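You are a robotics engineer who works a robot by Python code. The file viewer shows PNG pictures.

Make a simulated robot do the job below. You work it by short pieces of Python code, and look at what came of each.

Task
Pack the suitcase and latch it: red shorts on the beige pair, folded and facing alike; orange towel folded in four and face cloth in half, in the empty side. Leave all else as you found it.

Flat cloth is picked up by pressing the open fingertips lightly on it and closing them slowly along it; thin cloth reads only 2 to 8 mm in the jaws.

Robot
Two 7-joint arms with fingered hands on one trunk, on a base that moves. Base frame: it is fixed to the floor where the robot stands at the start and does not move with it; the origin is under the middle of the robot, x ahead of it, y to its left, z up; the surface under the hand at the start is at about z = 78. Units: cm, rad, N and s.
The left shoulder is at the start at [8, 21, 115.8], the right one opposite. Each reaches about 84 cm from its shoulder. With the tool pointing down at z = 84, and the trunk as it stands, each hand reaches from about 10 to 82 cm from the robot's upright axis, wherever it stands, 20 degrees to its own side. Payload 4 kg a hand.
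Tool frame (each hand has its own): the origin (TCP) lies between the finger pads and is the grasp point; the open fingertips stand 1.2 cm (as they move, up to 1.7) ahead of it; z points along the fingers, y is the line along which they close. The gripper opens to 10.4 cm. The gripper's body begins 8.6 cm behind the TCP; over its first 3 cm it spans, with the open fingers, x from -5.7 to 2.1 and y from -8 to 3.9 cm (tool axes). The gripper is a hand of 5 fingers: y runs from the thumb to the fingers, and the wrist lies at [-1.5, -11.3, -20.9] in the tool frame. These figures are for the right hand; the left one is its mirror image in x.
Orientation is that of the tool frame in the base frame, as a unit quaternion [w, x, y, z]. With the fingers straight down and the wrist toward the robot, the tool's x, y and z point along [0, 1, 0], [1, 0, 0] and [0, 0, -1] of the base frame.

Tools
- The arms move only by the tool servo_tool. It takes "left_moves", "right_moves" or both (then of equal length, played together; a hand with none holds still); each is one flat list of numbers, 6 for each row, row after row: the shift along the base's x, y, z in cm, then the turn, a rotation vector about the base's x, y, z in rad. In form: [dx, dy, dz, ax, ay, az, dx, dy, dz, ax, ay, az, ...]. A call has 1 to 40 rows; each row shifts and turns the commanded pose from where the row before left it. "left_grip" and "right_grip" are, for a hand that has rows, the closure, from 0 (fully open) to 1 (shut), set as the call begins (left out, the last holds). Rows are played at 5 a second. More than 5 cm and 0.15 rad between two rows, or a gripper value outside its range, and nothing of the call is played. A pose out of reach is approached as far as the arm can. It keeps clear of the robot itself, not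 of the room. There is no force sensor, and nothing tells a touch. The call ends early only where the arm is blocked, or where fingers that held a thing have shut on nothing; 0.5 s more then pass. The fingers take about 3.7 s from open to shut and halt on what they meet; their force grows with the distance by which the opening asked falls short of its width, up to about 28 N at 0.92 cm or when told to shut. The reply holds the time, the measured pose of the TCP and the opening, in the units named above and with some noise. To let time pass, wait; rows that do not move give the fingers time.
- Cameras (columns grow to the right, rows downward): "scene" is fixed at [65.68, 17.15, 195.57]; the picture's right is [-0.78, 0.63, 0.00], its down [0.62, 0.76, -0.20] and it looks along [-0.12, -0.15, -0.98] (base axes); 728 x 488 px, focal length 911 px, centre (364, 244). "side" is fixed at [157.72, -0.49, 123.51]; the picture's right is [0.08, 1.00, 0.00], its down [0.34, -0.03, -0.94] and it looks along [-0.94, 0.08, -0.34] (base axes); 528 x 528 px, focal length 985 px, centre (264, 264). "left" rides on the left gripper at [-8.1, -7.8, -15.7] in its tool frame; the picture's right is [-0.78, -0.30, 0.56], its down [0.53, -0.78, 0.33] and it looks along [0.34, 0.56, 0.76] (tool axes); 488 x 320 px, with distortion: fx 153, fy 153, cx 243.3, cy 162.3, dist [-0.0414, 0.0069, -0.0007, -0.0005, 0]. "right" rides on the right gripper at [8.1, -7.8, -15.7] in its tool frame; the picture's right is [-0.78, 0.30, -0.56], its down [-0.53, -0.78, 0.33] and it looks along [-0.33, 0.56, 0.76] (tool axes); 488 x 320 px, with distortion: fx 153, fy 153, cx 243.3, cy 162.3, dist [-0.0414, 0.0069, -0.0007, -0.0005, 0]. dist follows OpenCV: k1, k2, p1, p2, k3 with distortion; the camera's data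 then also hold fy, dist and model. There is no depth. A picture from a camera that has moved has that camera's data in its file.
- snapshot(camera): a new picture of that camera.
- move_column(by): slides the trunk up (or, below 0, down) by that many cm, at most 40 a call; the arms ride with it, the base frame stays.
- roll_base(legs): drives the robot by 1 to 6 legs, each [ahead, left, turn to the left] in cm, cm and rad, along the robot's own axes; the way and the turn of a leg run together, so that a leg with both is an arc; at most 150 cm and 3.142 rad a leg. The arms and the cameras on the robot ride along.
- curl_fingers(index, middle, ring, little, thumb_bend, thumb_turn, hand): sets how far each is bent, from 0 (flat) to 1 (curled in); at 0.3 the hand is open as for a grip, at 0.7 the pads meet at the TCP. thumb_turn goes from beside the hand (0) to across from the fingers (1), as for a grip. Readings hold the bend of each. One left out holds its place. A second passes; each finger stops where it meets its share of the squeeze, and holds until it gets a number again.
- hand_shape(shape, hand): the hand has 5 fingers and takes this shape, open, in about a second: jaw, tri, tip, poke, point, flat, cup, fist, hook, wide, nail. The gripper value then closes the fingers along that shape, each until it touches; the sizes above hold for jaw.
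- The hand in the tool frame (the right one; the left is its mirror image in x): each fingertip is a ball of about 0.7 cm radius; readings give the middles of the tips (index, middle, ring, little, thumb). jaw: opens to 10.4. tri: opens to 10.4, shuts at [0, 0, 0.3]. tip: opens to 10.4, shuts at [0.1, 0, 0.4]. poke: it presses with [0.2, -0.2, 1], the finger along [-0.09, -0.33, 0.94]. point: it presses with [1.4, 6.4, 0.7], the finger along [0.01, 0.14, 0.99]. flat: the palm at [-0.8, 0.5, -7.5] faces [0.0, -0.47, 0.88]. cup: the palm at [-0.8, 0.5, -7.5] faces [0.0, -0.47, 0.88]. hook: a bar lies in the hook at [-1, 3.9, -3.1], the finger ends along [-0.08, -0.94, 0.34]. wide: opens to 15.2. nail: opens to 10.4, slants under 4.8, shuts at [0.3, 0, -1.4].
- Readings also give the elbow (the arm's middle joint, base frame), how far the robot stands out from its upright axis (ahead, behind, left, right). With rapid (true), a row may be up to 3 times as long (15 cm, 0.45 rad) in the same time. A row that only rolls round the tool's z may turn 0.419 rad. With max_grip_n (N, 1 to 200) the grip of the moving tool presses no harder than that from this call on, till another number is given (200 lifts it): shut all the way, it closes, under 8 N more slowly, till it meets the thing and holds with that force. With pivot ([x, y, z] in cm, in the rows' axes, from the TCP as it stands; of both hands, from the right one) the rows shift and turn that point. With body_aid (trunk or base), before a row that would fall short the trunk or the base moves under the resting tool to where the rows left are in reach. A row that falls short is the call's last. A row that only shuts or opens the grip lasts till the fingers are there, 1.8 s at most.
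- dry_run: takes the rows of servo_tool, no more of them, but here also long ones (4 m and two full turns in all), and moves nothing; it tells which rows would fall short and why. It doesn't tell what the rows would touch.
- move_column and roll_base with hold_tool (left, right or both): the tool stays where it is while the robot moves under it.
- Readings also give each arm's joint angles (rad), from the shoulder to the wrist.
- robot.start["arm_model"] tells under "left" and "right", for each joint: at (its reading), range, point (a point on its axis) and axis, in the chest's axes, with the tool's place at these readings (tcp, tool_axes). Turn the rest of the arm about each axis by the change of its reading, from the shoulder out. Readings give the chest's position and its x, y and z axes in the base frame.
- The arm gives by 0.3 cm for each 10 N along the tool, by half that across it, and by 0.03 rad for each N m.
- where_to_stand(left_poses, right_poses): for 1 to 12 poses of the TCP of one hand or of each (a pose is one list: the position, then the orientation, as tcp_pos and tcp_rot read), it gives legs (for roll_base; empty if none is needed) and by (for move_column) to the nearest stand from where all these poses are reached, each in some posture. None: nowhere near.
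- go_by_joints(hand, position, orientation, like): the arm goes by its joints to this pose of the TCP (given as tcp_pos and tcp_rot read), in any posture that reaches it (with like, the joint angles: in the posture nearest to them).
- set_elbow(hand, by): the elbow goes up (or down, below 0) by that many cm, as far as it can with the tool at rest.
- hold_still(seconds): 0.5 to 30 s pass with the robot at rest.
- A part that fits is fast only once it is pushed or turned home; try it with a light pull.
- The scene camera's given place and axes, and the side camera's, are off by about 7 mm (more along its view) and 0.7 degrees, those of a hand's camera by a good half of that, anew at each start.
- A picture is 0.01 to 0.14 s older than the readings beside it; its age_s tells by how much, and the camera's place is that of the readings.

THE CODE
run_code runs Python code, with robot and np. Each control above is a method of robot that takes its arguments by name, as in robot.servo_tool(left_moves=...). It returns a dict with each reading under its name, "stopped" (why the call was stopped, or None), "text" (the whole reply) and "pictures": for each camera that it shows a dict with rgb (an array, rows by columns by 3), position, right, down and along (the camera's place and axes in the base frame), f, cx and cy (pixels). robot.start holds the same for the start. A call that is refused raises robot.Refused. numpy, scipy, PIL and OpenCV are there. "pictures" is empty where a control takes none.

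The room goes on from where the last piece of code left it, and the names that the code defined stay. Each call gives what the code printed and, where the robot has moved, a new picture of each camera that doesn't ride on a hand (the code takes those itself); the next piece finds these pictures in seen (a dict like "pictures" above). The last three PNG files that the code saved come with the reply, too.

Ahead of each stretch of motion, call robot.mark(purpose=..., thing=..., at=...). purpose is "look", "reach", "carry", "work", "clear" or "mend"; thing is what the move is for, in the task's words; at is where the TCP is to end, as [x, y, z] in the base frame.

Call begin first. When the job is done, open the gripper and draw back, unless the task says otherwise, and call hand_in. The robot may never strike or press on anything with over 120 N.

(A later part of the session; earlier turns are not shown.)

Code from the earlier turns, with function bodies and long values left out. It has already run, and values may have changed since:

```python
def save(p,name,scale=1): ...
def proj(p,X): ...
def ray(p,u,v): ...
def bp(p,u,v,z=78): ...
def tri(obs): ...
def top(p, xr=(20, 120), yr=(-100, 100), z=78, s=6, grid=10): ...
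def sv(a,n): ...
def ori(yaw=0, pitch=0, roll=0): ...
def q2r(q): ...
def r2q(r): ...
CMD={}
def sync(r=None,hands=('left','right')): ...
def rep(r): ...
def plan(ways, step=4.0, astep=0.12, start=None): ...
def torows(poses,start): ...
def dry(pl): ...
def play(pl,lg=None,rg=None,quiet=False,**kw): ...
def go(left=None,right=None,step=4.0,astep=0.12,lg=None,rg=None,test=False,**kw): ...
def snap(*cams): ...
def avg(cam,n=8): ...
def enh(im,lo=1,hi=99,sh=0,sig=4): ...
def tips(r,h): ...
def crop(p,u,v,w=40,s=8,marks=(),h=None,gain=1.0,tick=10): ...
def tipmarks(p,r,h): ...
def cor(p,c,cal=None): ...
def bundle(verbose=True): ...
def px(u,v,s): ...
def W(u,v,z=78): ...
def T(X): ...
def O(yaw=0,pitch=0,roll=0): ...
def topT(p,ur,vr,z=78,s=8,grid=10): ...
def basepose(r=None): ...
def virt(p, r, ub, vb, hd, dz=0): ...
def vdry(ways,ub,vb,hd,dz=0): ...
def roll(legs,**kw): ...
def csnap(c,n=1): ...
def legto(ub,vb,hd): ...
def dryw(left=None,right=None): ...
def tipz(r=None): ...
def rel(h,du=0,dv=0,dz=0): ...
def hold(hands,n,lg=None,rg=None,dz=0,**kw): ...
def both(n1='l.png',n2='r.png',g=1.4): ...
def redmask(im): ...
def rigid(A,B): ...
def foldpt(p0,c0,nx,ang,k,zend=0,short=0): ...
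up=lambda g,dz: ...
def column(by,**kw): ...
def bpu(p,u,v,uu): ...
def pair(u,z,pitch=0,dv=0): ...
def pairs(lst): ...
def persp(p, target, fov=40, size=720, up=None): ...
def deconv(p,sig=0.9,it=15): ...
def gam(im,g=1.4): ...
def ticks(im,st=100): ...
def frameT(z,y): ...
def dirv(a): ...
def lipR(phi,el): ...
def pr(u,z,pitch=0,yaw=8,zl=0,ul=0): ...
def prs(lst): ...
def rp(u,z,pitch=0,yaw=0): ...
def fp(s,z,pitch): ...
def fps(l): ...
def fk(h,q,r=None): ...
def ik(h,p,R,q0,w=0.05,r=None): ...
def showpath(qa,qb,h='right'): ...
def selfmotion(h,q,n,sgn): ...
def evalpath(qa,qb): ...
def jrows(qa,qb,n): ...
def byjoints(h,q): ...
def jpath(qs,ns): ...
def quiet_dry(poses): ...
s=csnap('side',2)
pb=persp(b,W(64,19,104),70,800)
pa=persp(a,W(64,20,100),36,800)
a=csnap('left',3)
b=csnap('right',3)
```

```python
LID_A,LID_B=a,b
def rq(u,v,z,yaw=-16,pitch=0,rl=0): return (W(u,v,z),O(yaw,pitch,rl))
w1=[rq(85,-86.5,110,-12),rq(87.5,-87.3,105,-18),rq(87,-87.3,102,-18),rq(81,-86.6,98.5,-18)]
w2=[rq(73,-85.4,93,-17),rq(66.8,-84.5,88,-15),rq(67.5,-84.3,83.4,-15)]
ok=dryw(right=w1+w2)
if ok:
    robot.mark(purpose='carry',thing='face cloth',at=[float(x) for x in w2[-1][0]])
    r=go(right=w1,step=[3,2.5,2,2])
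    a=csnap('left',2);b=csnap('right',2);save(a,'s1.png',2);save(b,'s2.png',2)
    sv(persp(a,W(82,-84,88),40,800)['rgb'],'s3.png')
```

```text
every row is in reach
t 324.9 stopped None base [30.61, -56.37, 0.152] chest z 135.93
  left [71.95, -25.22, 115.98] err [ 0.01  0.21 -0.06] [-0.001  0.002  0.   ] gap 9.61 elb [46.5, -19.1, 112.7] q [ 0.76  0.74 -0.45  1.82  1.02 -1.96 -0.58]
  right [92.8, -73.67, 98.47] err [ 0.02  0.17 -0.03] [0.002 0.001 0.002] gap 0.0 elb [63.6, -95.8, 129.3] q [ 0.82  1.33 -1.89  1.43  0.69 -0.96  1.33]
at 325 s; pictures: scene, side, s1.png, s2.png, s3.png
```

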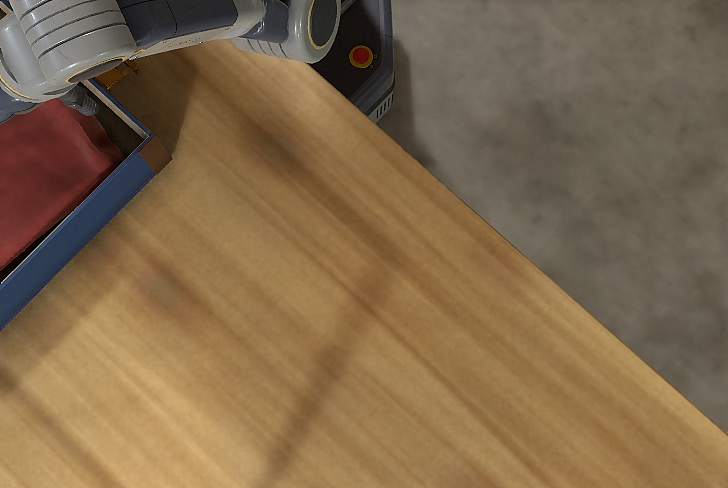

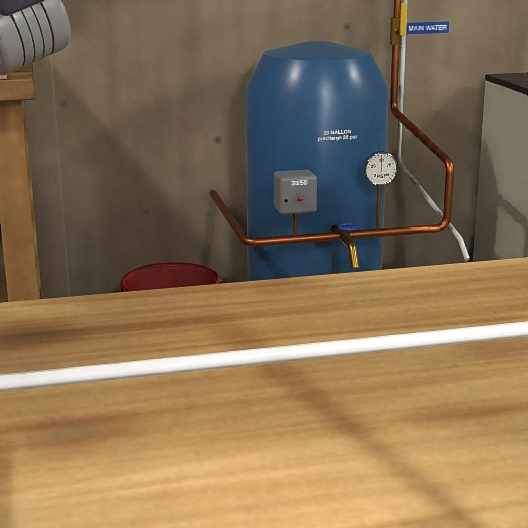

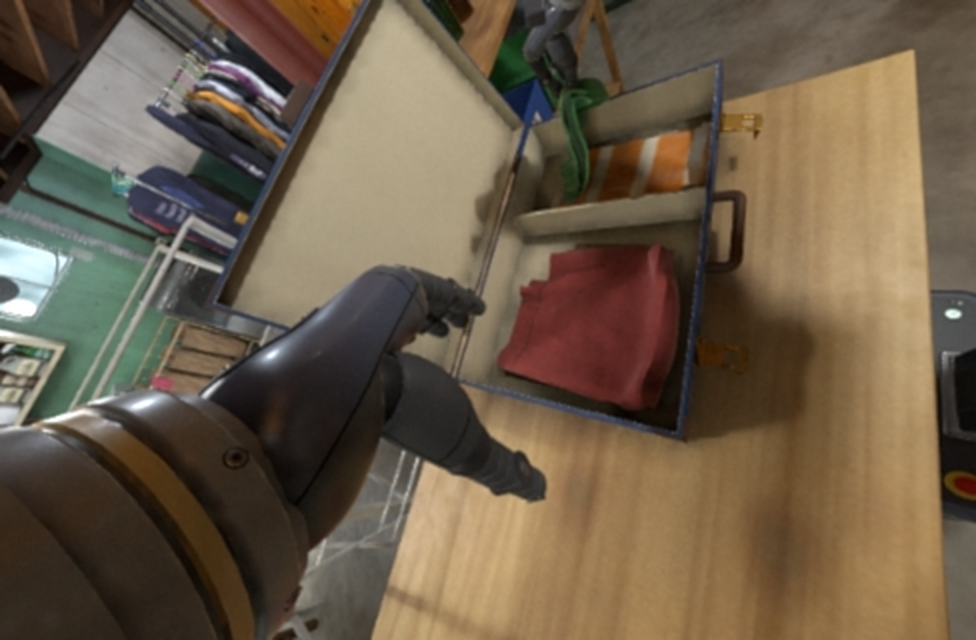

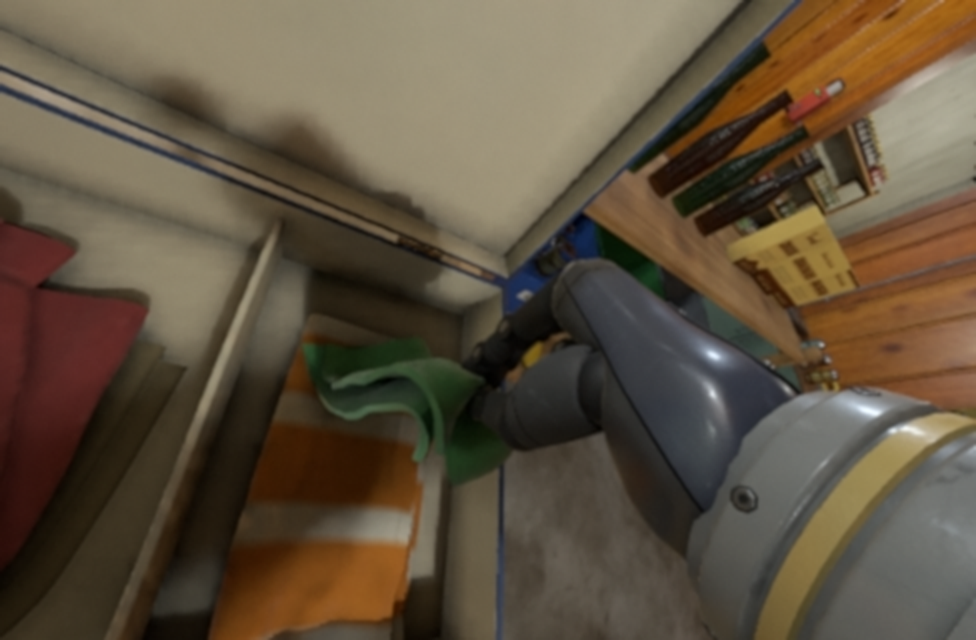

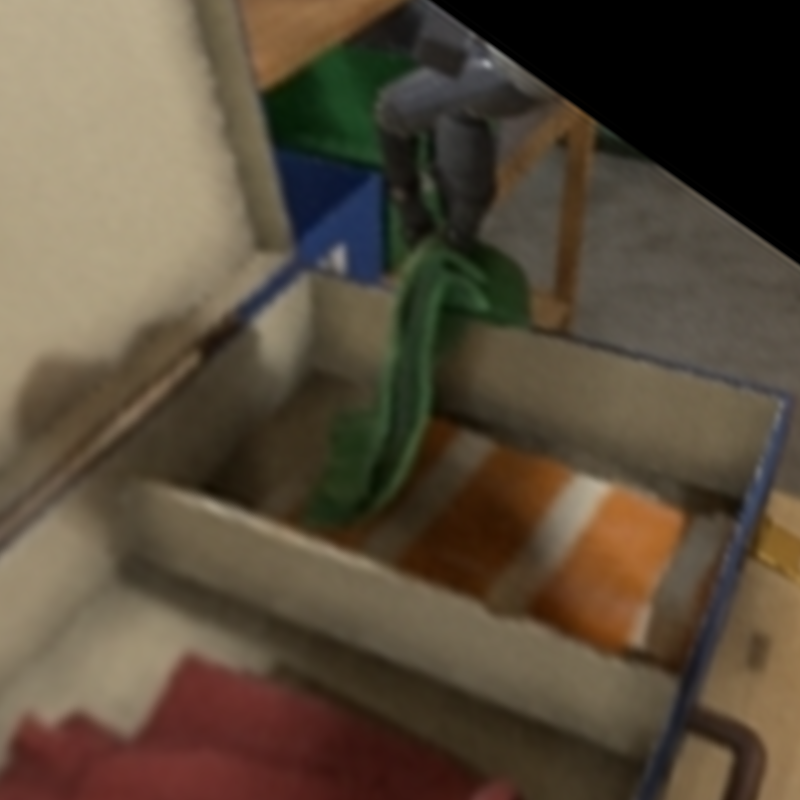

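```python
t1=topT(b,(56,100),(-100,-66),81,18,5); t2=topT(a,(56,100),(-100,-66),81,18,5)
sv(np.hstack([t1,t2]),'s1.png')
```

```text
at 325 s; pictures: s1.png
```

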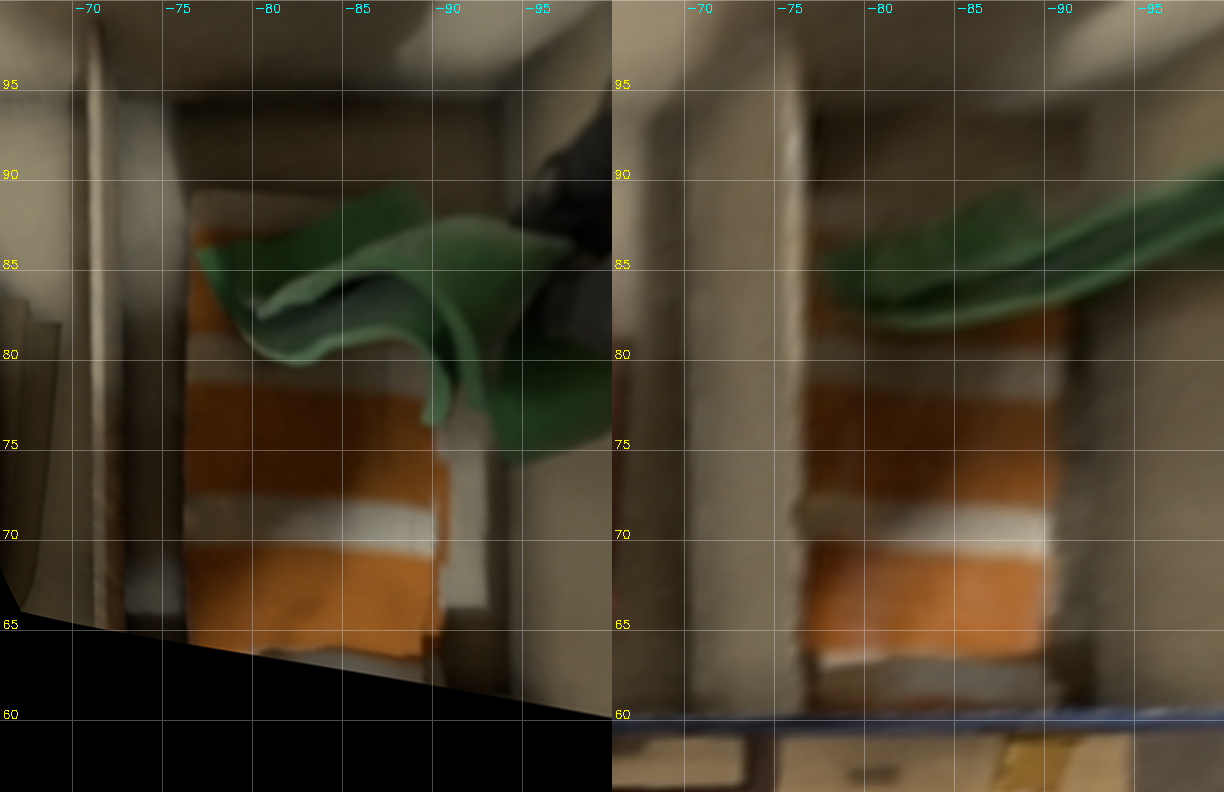

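```python
w2=[rq(73,-85.3,93.5,-17),rq(66.4,-84.2,87.5,-15),rq(67.2,-84.2,83.3,-15)]
robot.mark(purpose='carry',thing='face cloth',at=[float(x) for x in w2[-1][0]])
r=go(right=w2,step=[2,2,1.2])
a=csnap('left',2);b=csnap('right',2);save(b,'s2.png',2)
t1=topT(b,(56,100),(-100,-66),81,18,5); t2=topT(a,(56,100),(-100,-66),81,18,5)
sv(np.hstack([t1,t2]),'s1.png')
sv(persp(a,W(75,-84,84),40,800)['rgb'],'s3.png')
```

```text
t 328.9 stopped None base [30.61, -56.37, 0.152] chest z 135.95
  left [71.93, -25.2, 115.99] err [-0.01  0.23 -0.05] [-0.001  0.002  0.   ] gap 9.61 elb [46.5, -19.1, 112.7] q [ 0.76  0.74 -0.45  1.82  1.02 -1.96 -0.58]
  right [78.7, -73.31, 83.38] err [-0.08  0.17  0.08] [-0.001 -0.001 -0.001] gap 0.0 elb [56.3, -96.9, 119.8] q [ 1.05  0.96 -2.27  1.53  0.04 -0.9   1.69]
at 329 s; pictures: scene, side, s2.png, s1.png, s3.png
```

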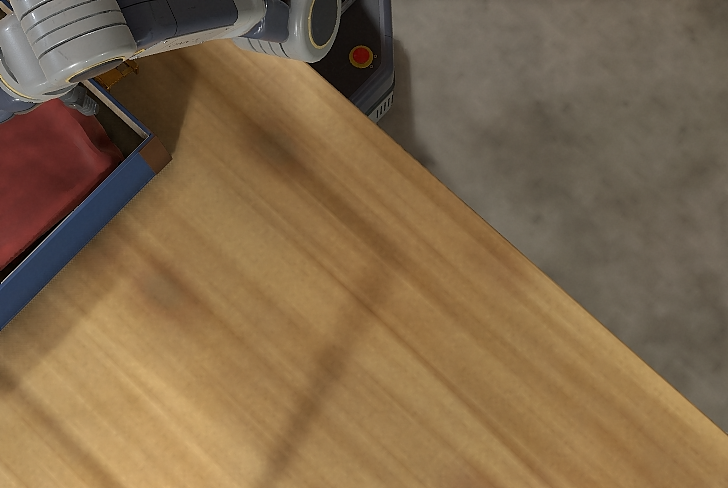

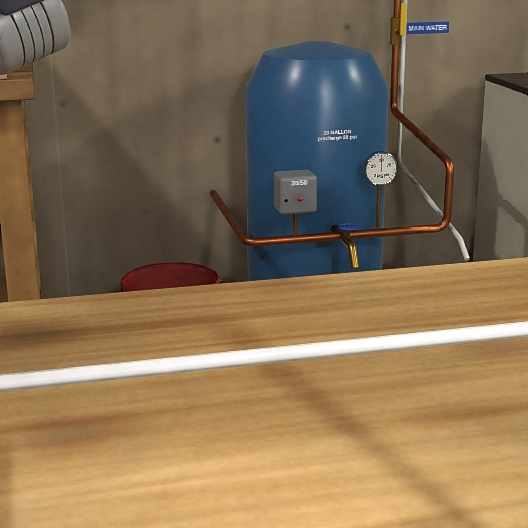

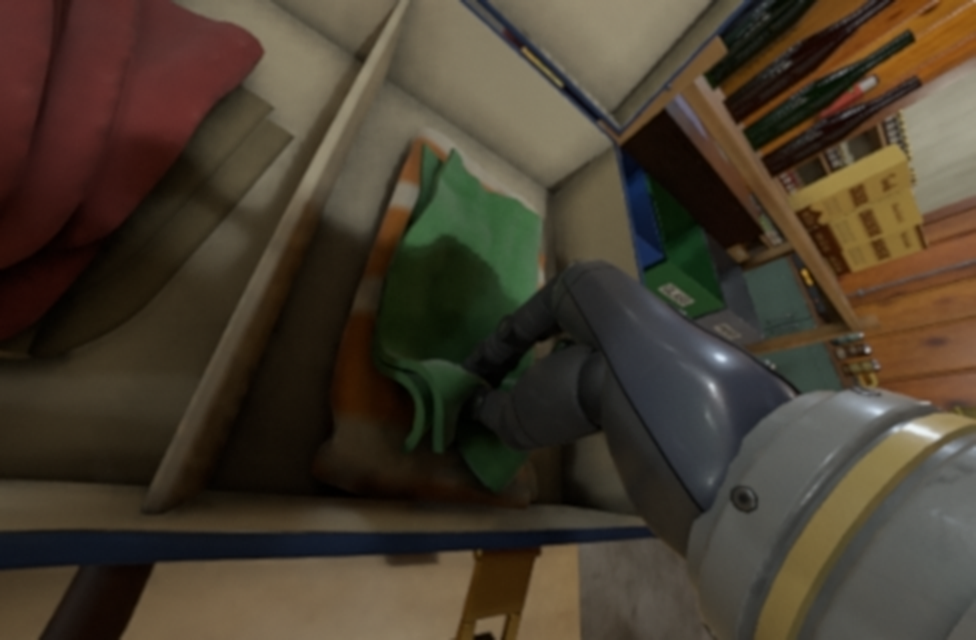

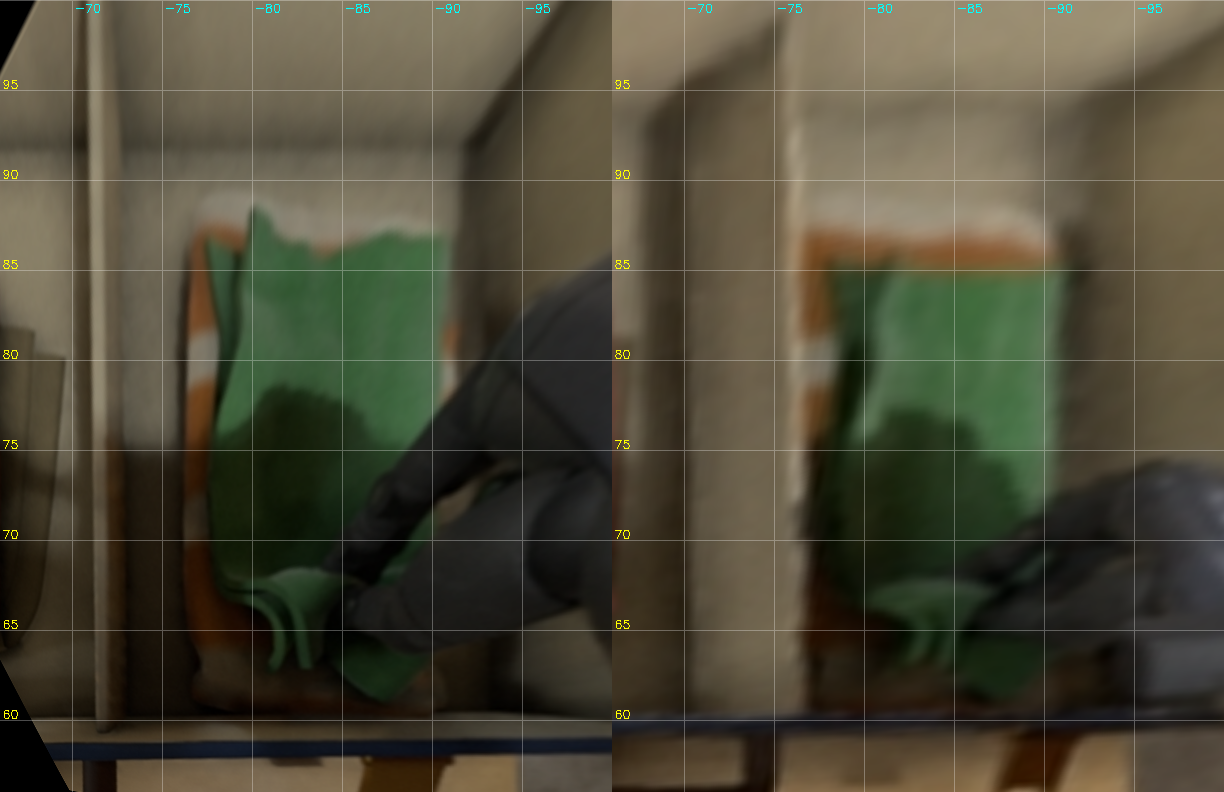

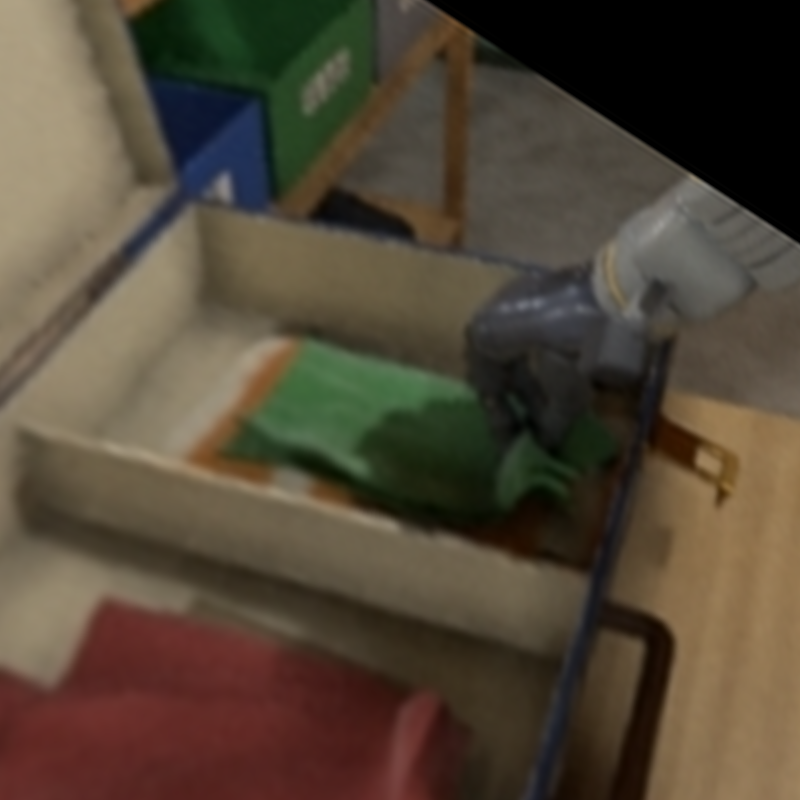

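```python
robot.mark(purpose='carry',thing='face cloth',at=[float(x) for x in W(67.3,-84.2,82.4)])
r=go(right=[rq(67.3,-84.2,82.3,-15)],step=0.5)
robot.mark(purpose='clear',thing='face cloth',at=[float(x) for x in W(67.3,-84.2,82.4)])
r=hold(['right'],9,rg=0.55)
a=csnap('left',2);b=csnap('right',2)
sv(persp(b,W(68,-83,82),70,800)['rgb'],'s2.png')
t1=topT(b,(56,100),(-100,-66),81,18,5); t2=topT(a,(56,100),(-100,-66),81,18,5)
sv(np.hstack([t1,t2]),'s1.png')
sv(persp(a,W(72,-84,84),30,800)['rgb'],'s3.png')
```

```text
t 330.4 stopped None base [30.61, -56.37, 0.152] chest z 135.96
  left [71.9, -25.17, 115.98] err [-0.04  0.26 -0.06] [-0.003  0.001 -0.   ] gap 9.61 elb [46.5, -19.1, 112.7] q [ 0.76  0.74 -0.45  1.82  1.02 -1.96 -0.58]
  right [78.95, -73.37, 82.65] err [0.07 0.1  0.35] [-0.003 -0.005 -0.001] gap 0.0 elb [56.2, -96.7, 119.4] q [ 1.04  0.94 -2.27  1.5   0.03 -0.88  1.69]
t 334.0 stopped None base [30.61, -56.37, 0.152] chest z 135.95
  left [71.96, -25.21, 115.98] err [ 0.02  0.22 -0.06] [-0.001  0.002  0.   ] gap 9.61 elb [46.5, -19.1, 112.7] q [ 0.76  0.74 -0.45  1.82  1.02 -1.96 -0.58]
  right [78.92, -73.37, 82.36] err [0.04 0.1  0.06] [-0.003  0.    -0.001] gap 3.21 elb [56.2, -96.6, 119.3] q [ 1.04  0.94 -2.27  1.49  0.03 -0.88  1.69]
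at 335 s; pictures: scene, side, s2.png, s1.png, s3.png
```

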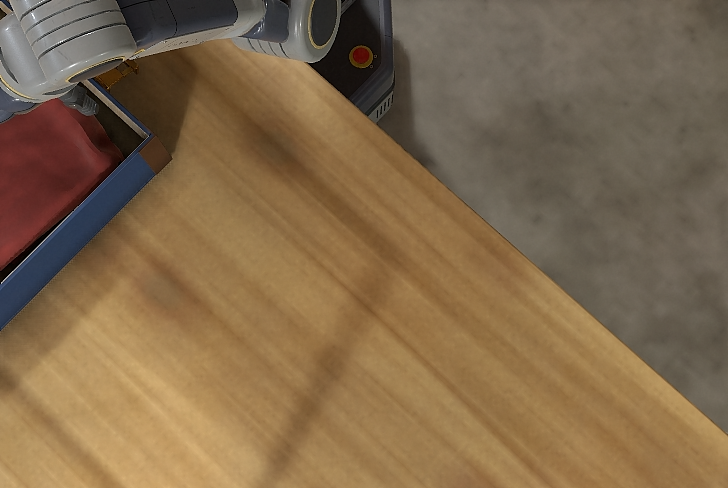

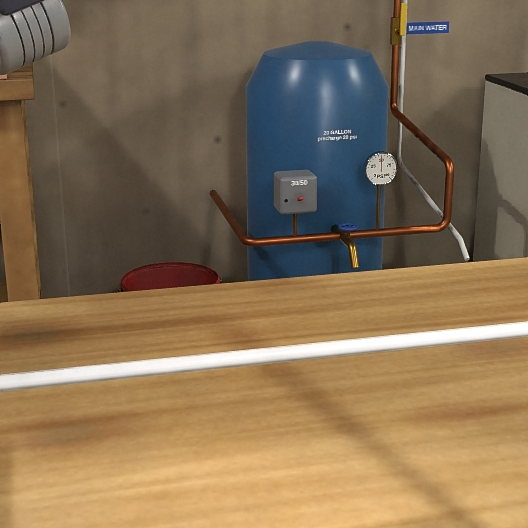

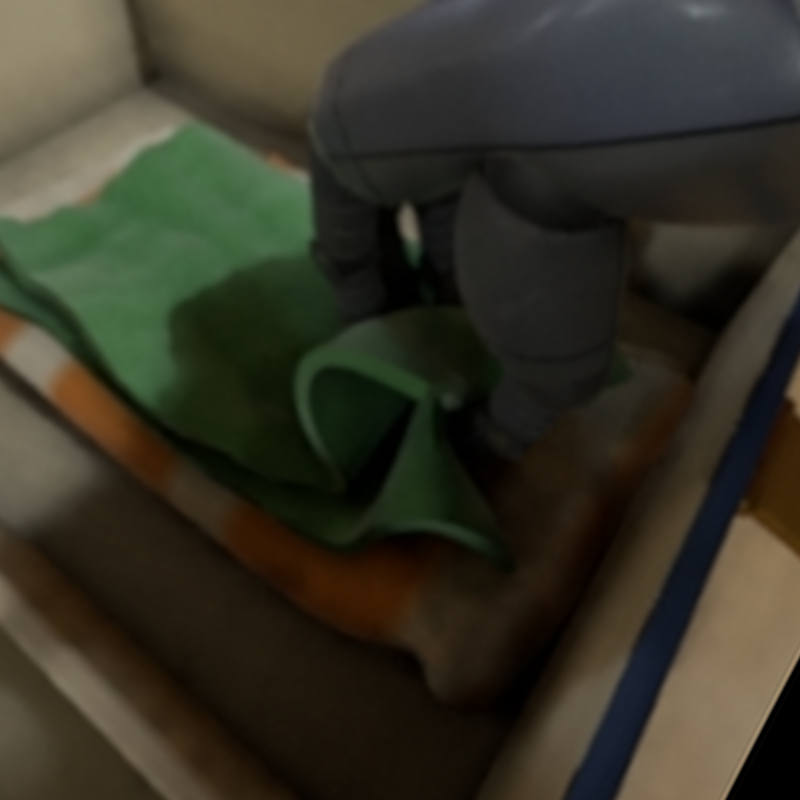

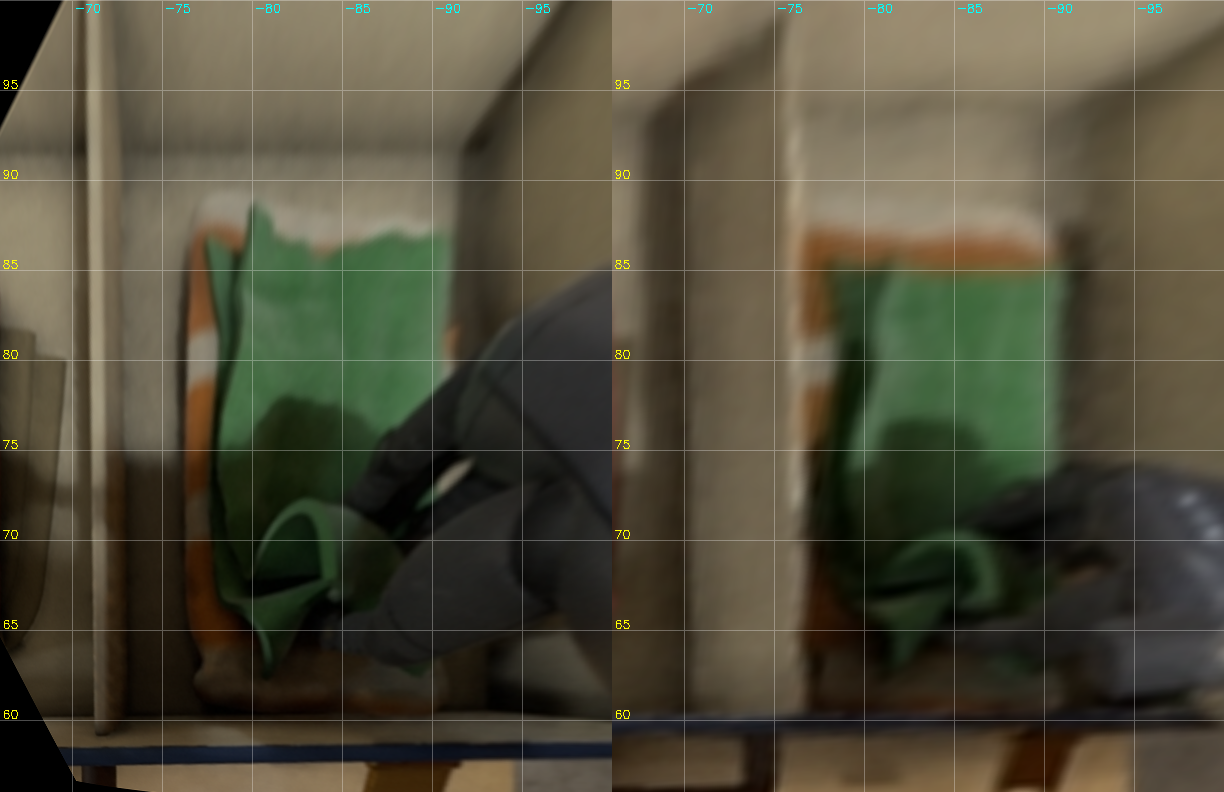

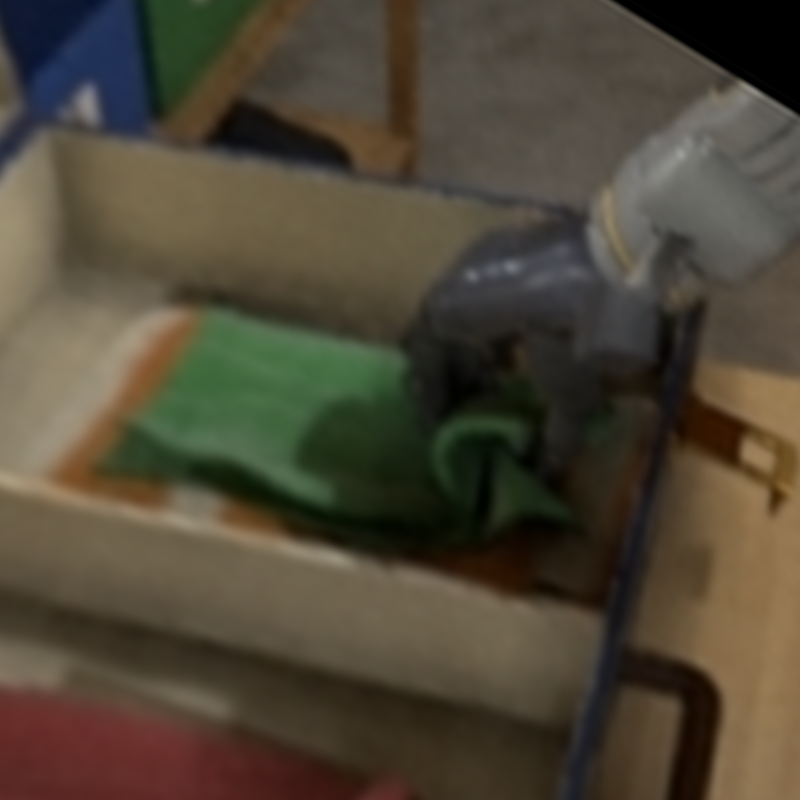

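```python
robot.mark(purpose='clear',thing='face cloth',at=[float(x) for x in W(67,-84.2,94)])
r=go(right=[rq(66.9,-84.2,84,-15),rq(66.2,-84.2,88,-15),rq(66.2,-84.2,94,-15)],step=[0.9,1.5,3],rg=0.5)
a=csnap('left',2);b=csnap('right',2)
sv(persp(b,W(70,-83,82),60,800)['rgb'],'s2.png')
t1=topT(b,(56,100),(-100,-66),81.3,18,5); t2=topT(a,(56,100),(-100,-66),81.3,18,5)
sv(np.hstack([t1,t2]),'s1.png')
sv(persp(a,W(72,-84,84),30,800)['rgb'],'s3.png')
```

```text
t 336.6 stopped None base [30.61, -56.37, 0.152] chest z 136.0
  left [71.94, -25.21, 115.95] err [ 0.    0.22 -0.09] [-0.001  0.002  0.   ] gap 9.61 elb [46.5, -19.1, 112.7] q [ 0.76  0.74 -0.45  1.82  1.02 -1.96 -0.58]
  right [77.82, -73.49, 94.03] err [0.03 0.14 0.03] [ 0.     0.    -0.001] gap 5.02 elb [56.7, -100.2, 125.8] q [ 1.1   1.18 -2.18  1.88  0.26 -1.08  1.61]
at 337 s; pictures: scene, side, s2.png, s1.png, s3.png
```

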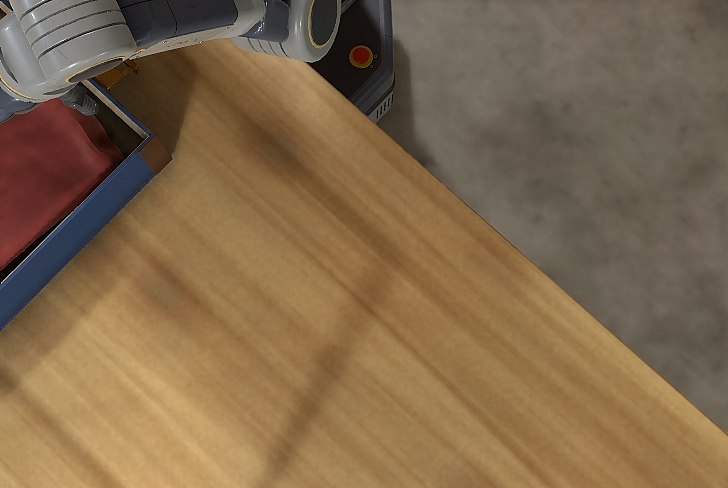

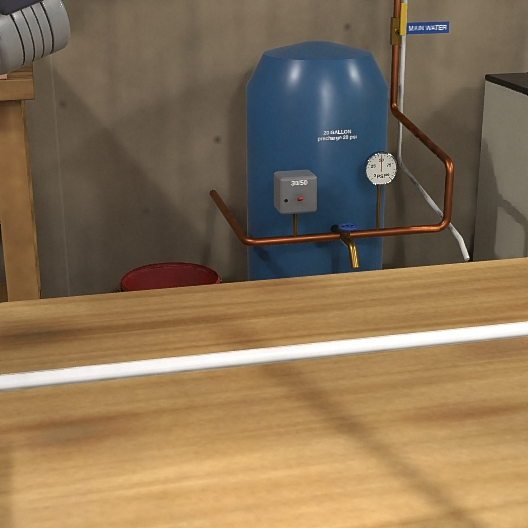

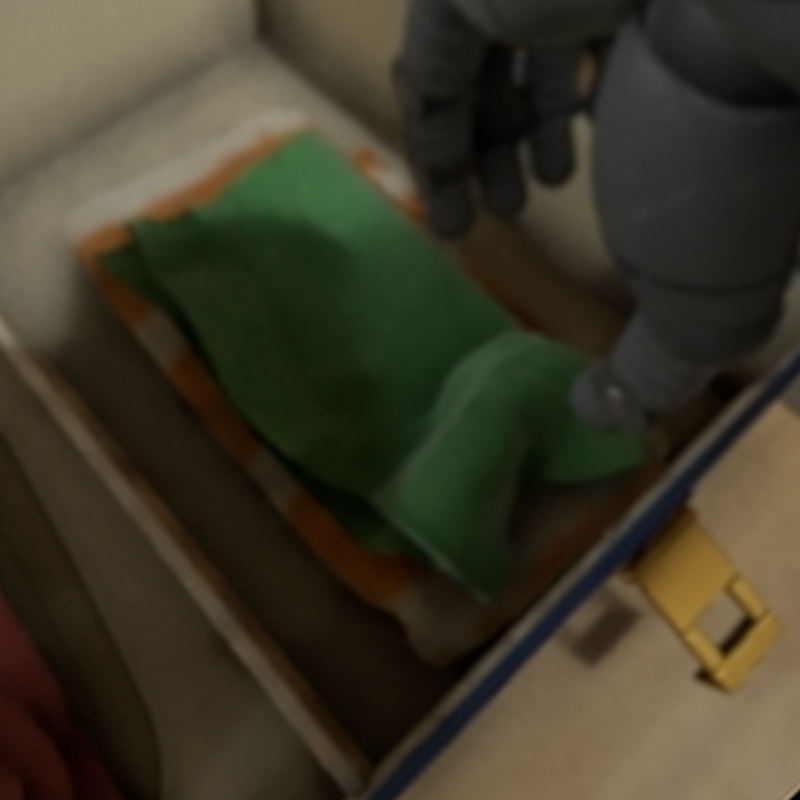

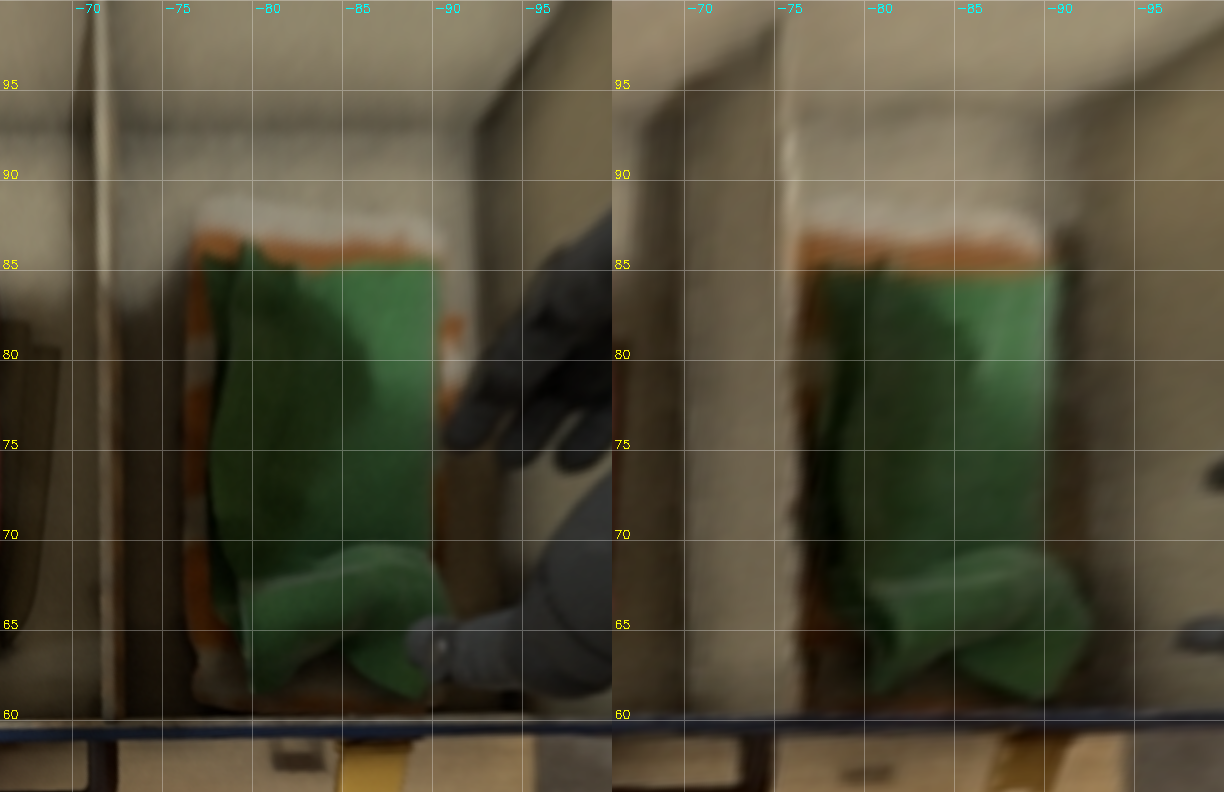

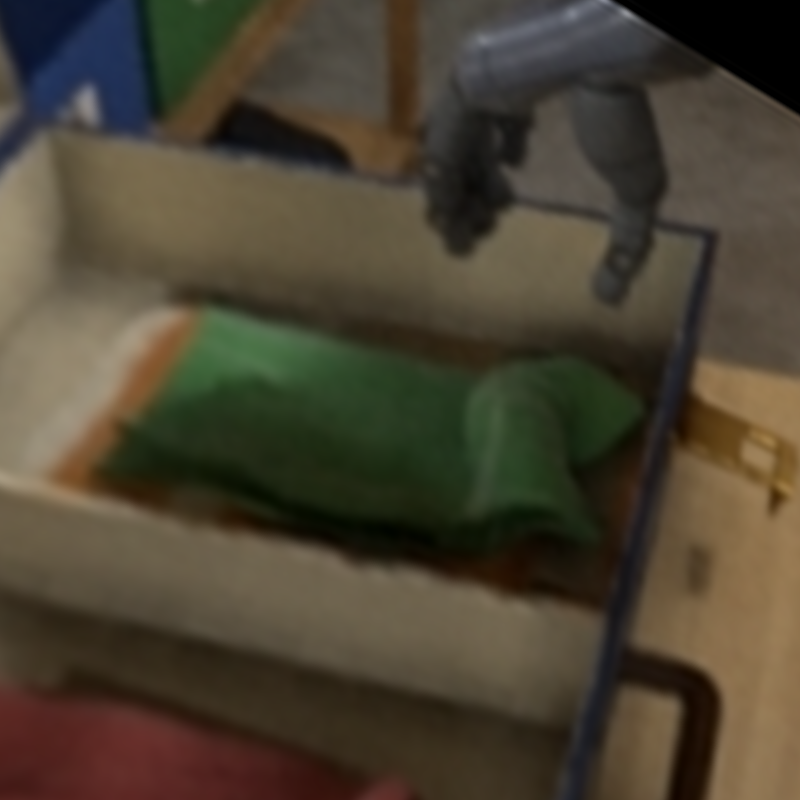

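```python
robot.mark(purpose='work',thing='face cloth',at=[float(x) for x in W(82,-83.3,82.2)])
r=go(right=[rq(76,-83.5,89,-6),rq(79.3,-83.3,85,-2),rq(79.5,-83.3,82.2,-2),rq(81.8,-83.3,82.2,-2)],step=[3,2,1,0.6])
def look3(z=81.5,c=(74,-84,82)):
    global a,b
    a=csnap('left',2);b=csnap('right',2)
    sv(persp(b,W(*c),75,800)['rgb'],'s2.png')
    t1=topT(b,(56,100),(-100,-66),z,18,5); t2=topT(a,(56,100),(-100,-66),z,18,5)
    sv(gam(np.hstack([t1,t2]),1.4),'s1.png')
    sv(gam(persp(a,W(c[0],c[1],84),32,800)['rgb'],1.4),'s3.png')
look3()
```

```text
t 340.3 stopped None base [30.61, -56.37, 0.152] chest z 136.03
  left [71.94, -25.18, 115.97] err [ 0.    0.25 -0.07] [-0.001  0.002  0.   ] gap 9.61 elb [46.4, -19.1, 112.7] q [ 0.76  0.74 -0.45  1.82  1.02 -1.96 -0.58]
  right [93.12, -70.32, 82.24] err [0.03 0.14 0.04] [-0.003  0.003 -0.001] gap 5.24 elb [65.1, -89.3, 122.3] q [ 0.6   1.06 -2.1   0.93  0.56 -0.45  1.27]
at 341 s; pictures: scene, side, s2.png, s1.png, s3.png
```

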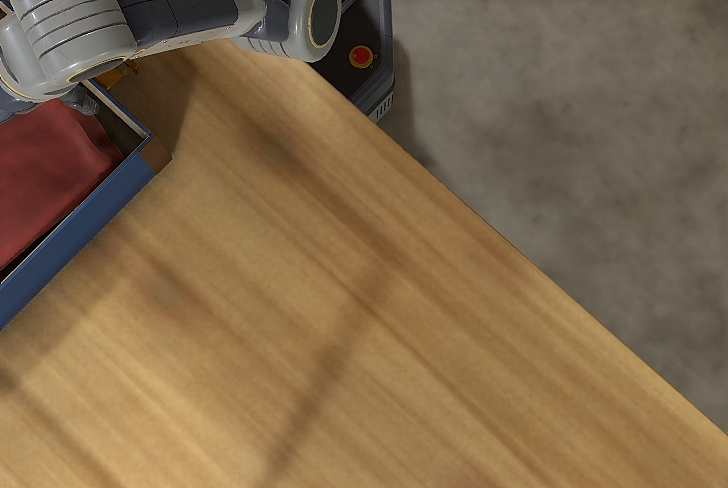

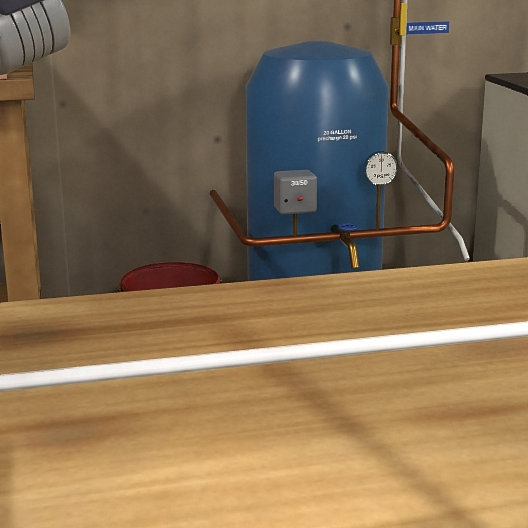

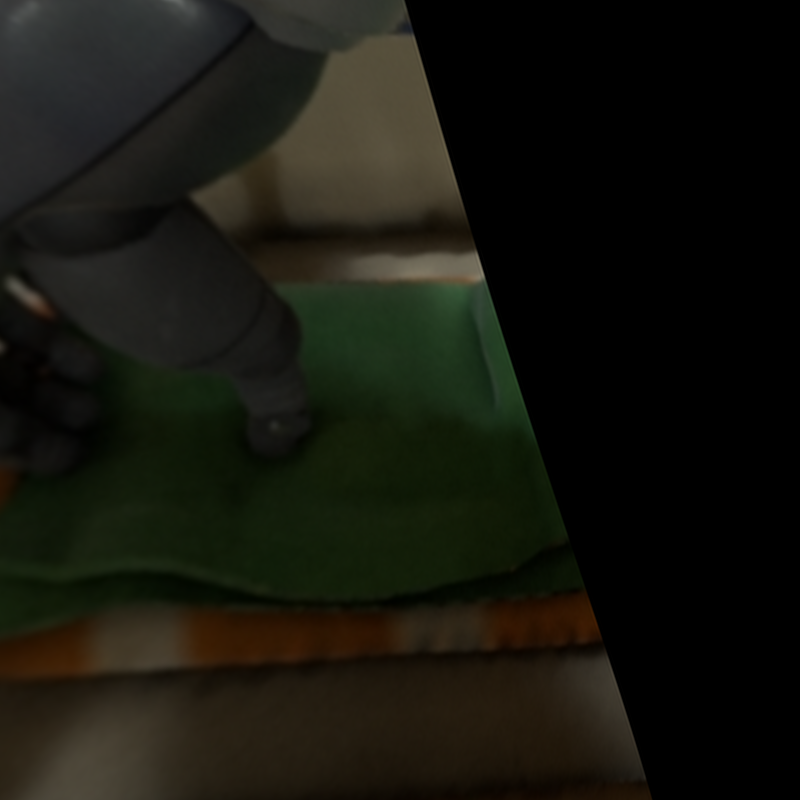

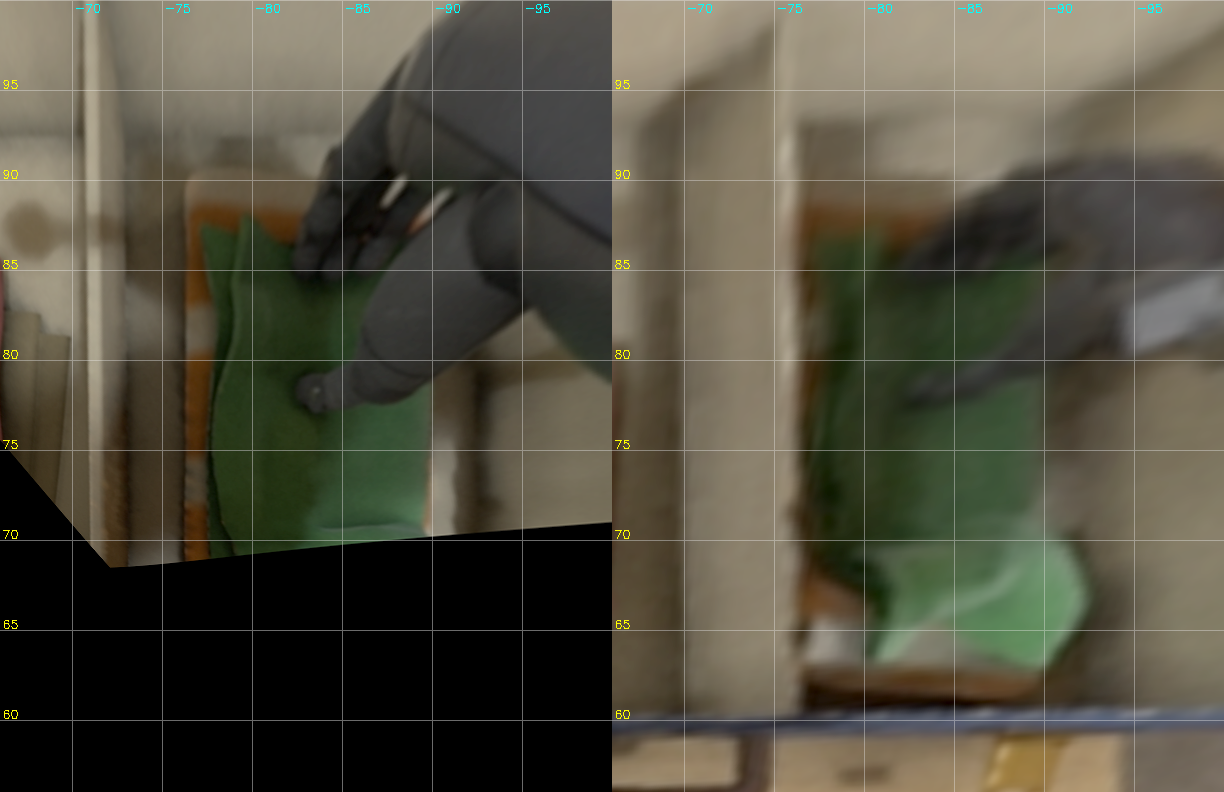

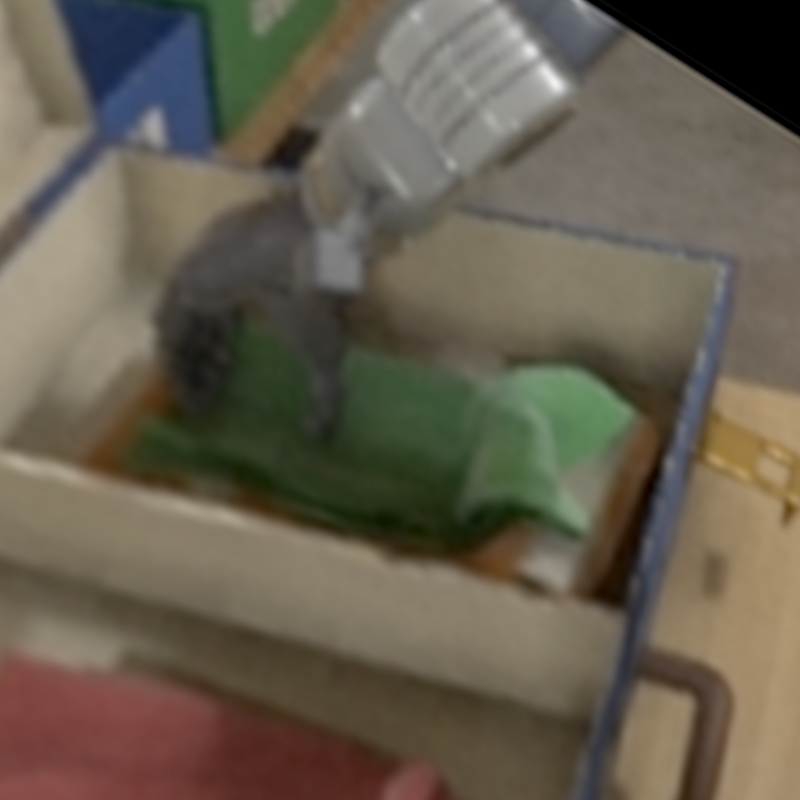

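```python
robot.mark(purpose='mend',thing='face cloth',at=[float(x) for x in W(68,-84.5,89)])
r=go(right=[rq(81.8,-83.3,84,-2),rq(79,-83.6,88.5,-2),rq(68,-84.5,89.5,-5)],step=[1,2.5,3])
look3(82,(68,-84,83))
sv(gam(persp(b,W(68,-84,83),60,900)['rgb'],1.6),'s2.png')
```

```text
t 343.4 stopped None base [30.61, -56.37, 0.152] chest z 135.98
  left [72.0, -25.21, 115.95] err [ 0.06  0.22 -0.09] [-0.001  0.002  0.   ] gap 9.61 elb [46.5, -19.1, 112.7] q [ 0.76  0.74 -0.45  1.82  1.02 -1.96 -0.58]
  right [79.67, -73.53, 89.49] err [ 0.06  0.13 -0.01] [-0.001 -0.004 -0.003] gap 5.18 elb [56.8, -99.6, 124.7] q [ 1.1   1.14 -2.24  1.7   0.2  -0.82  1.5 ]
at 344 s; pictures: scene, side, s1.png, s3.png, s2.png
```

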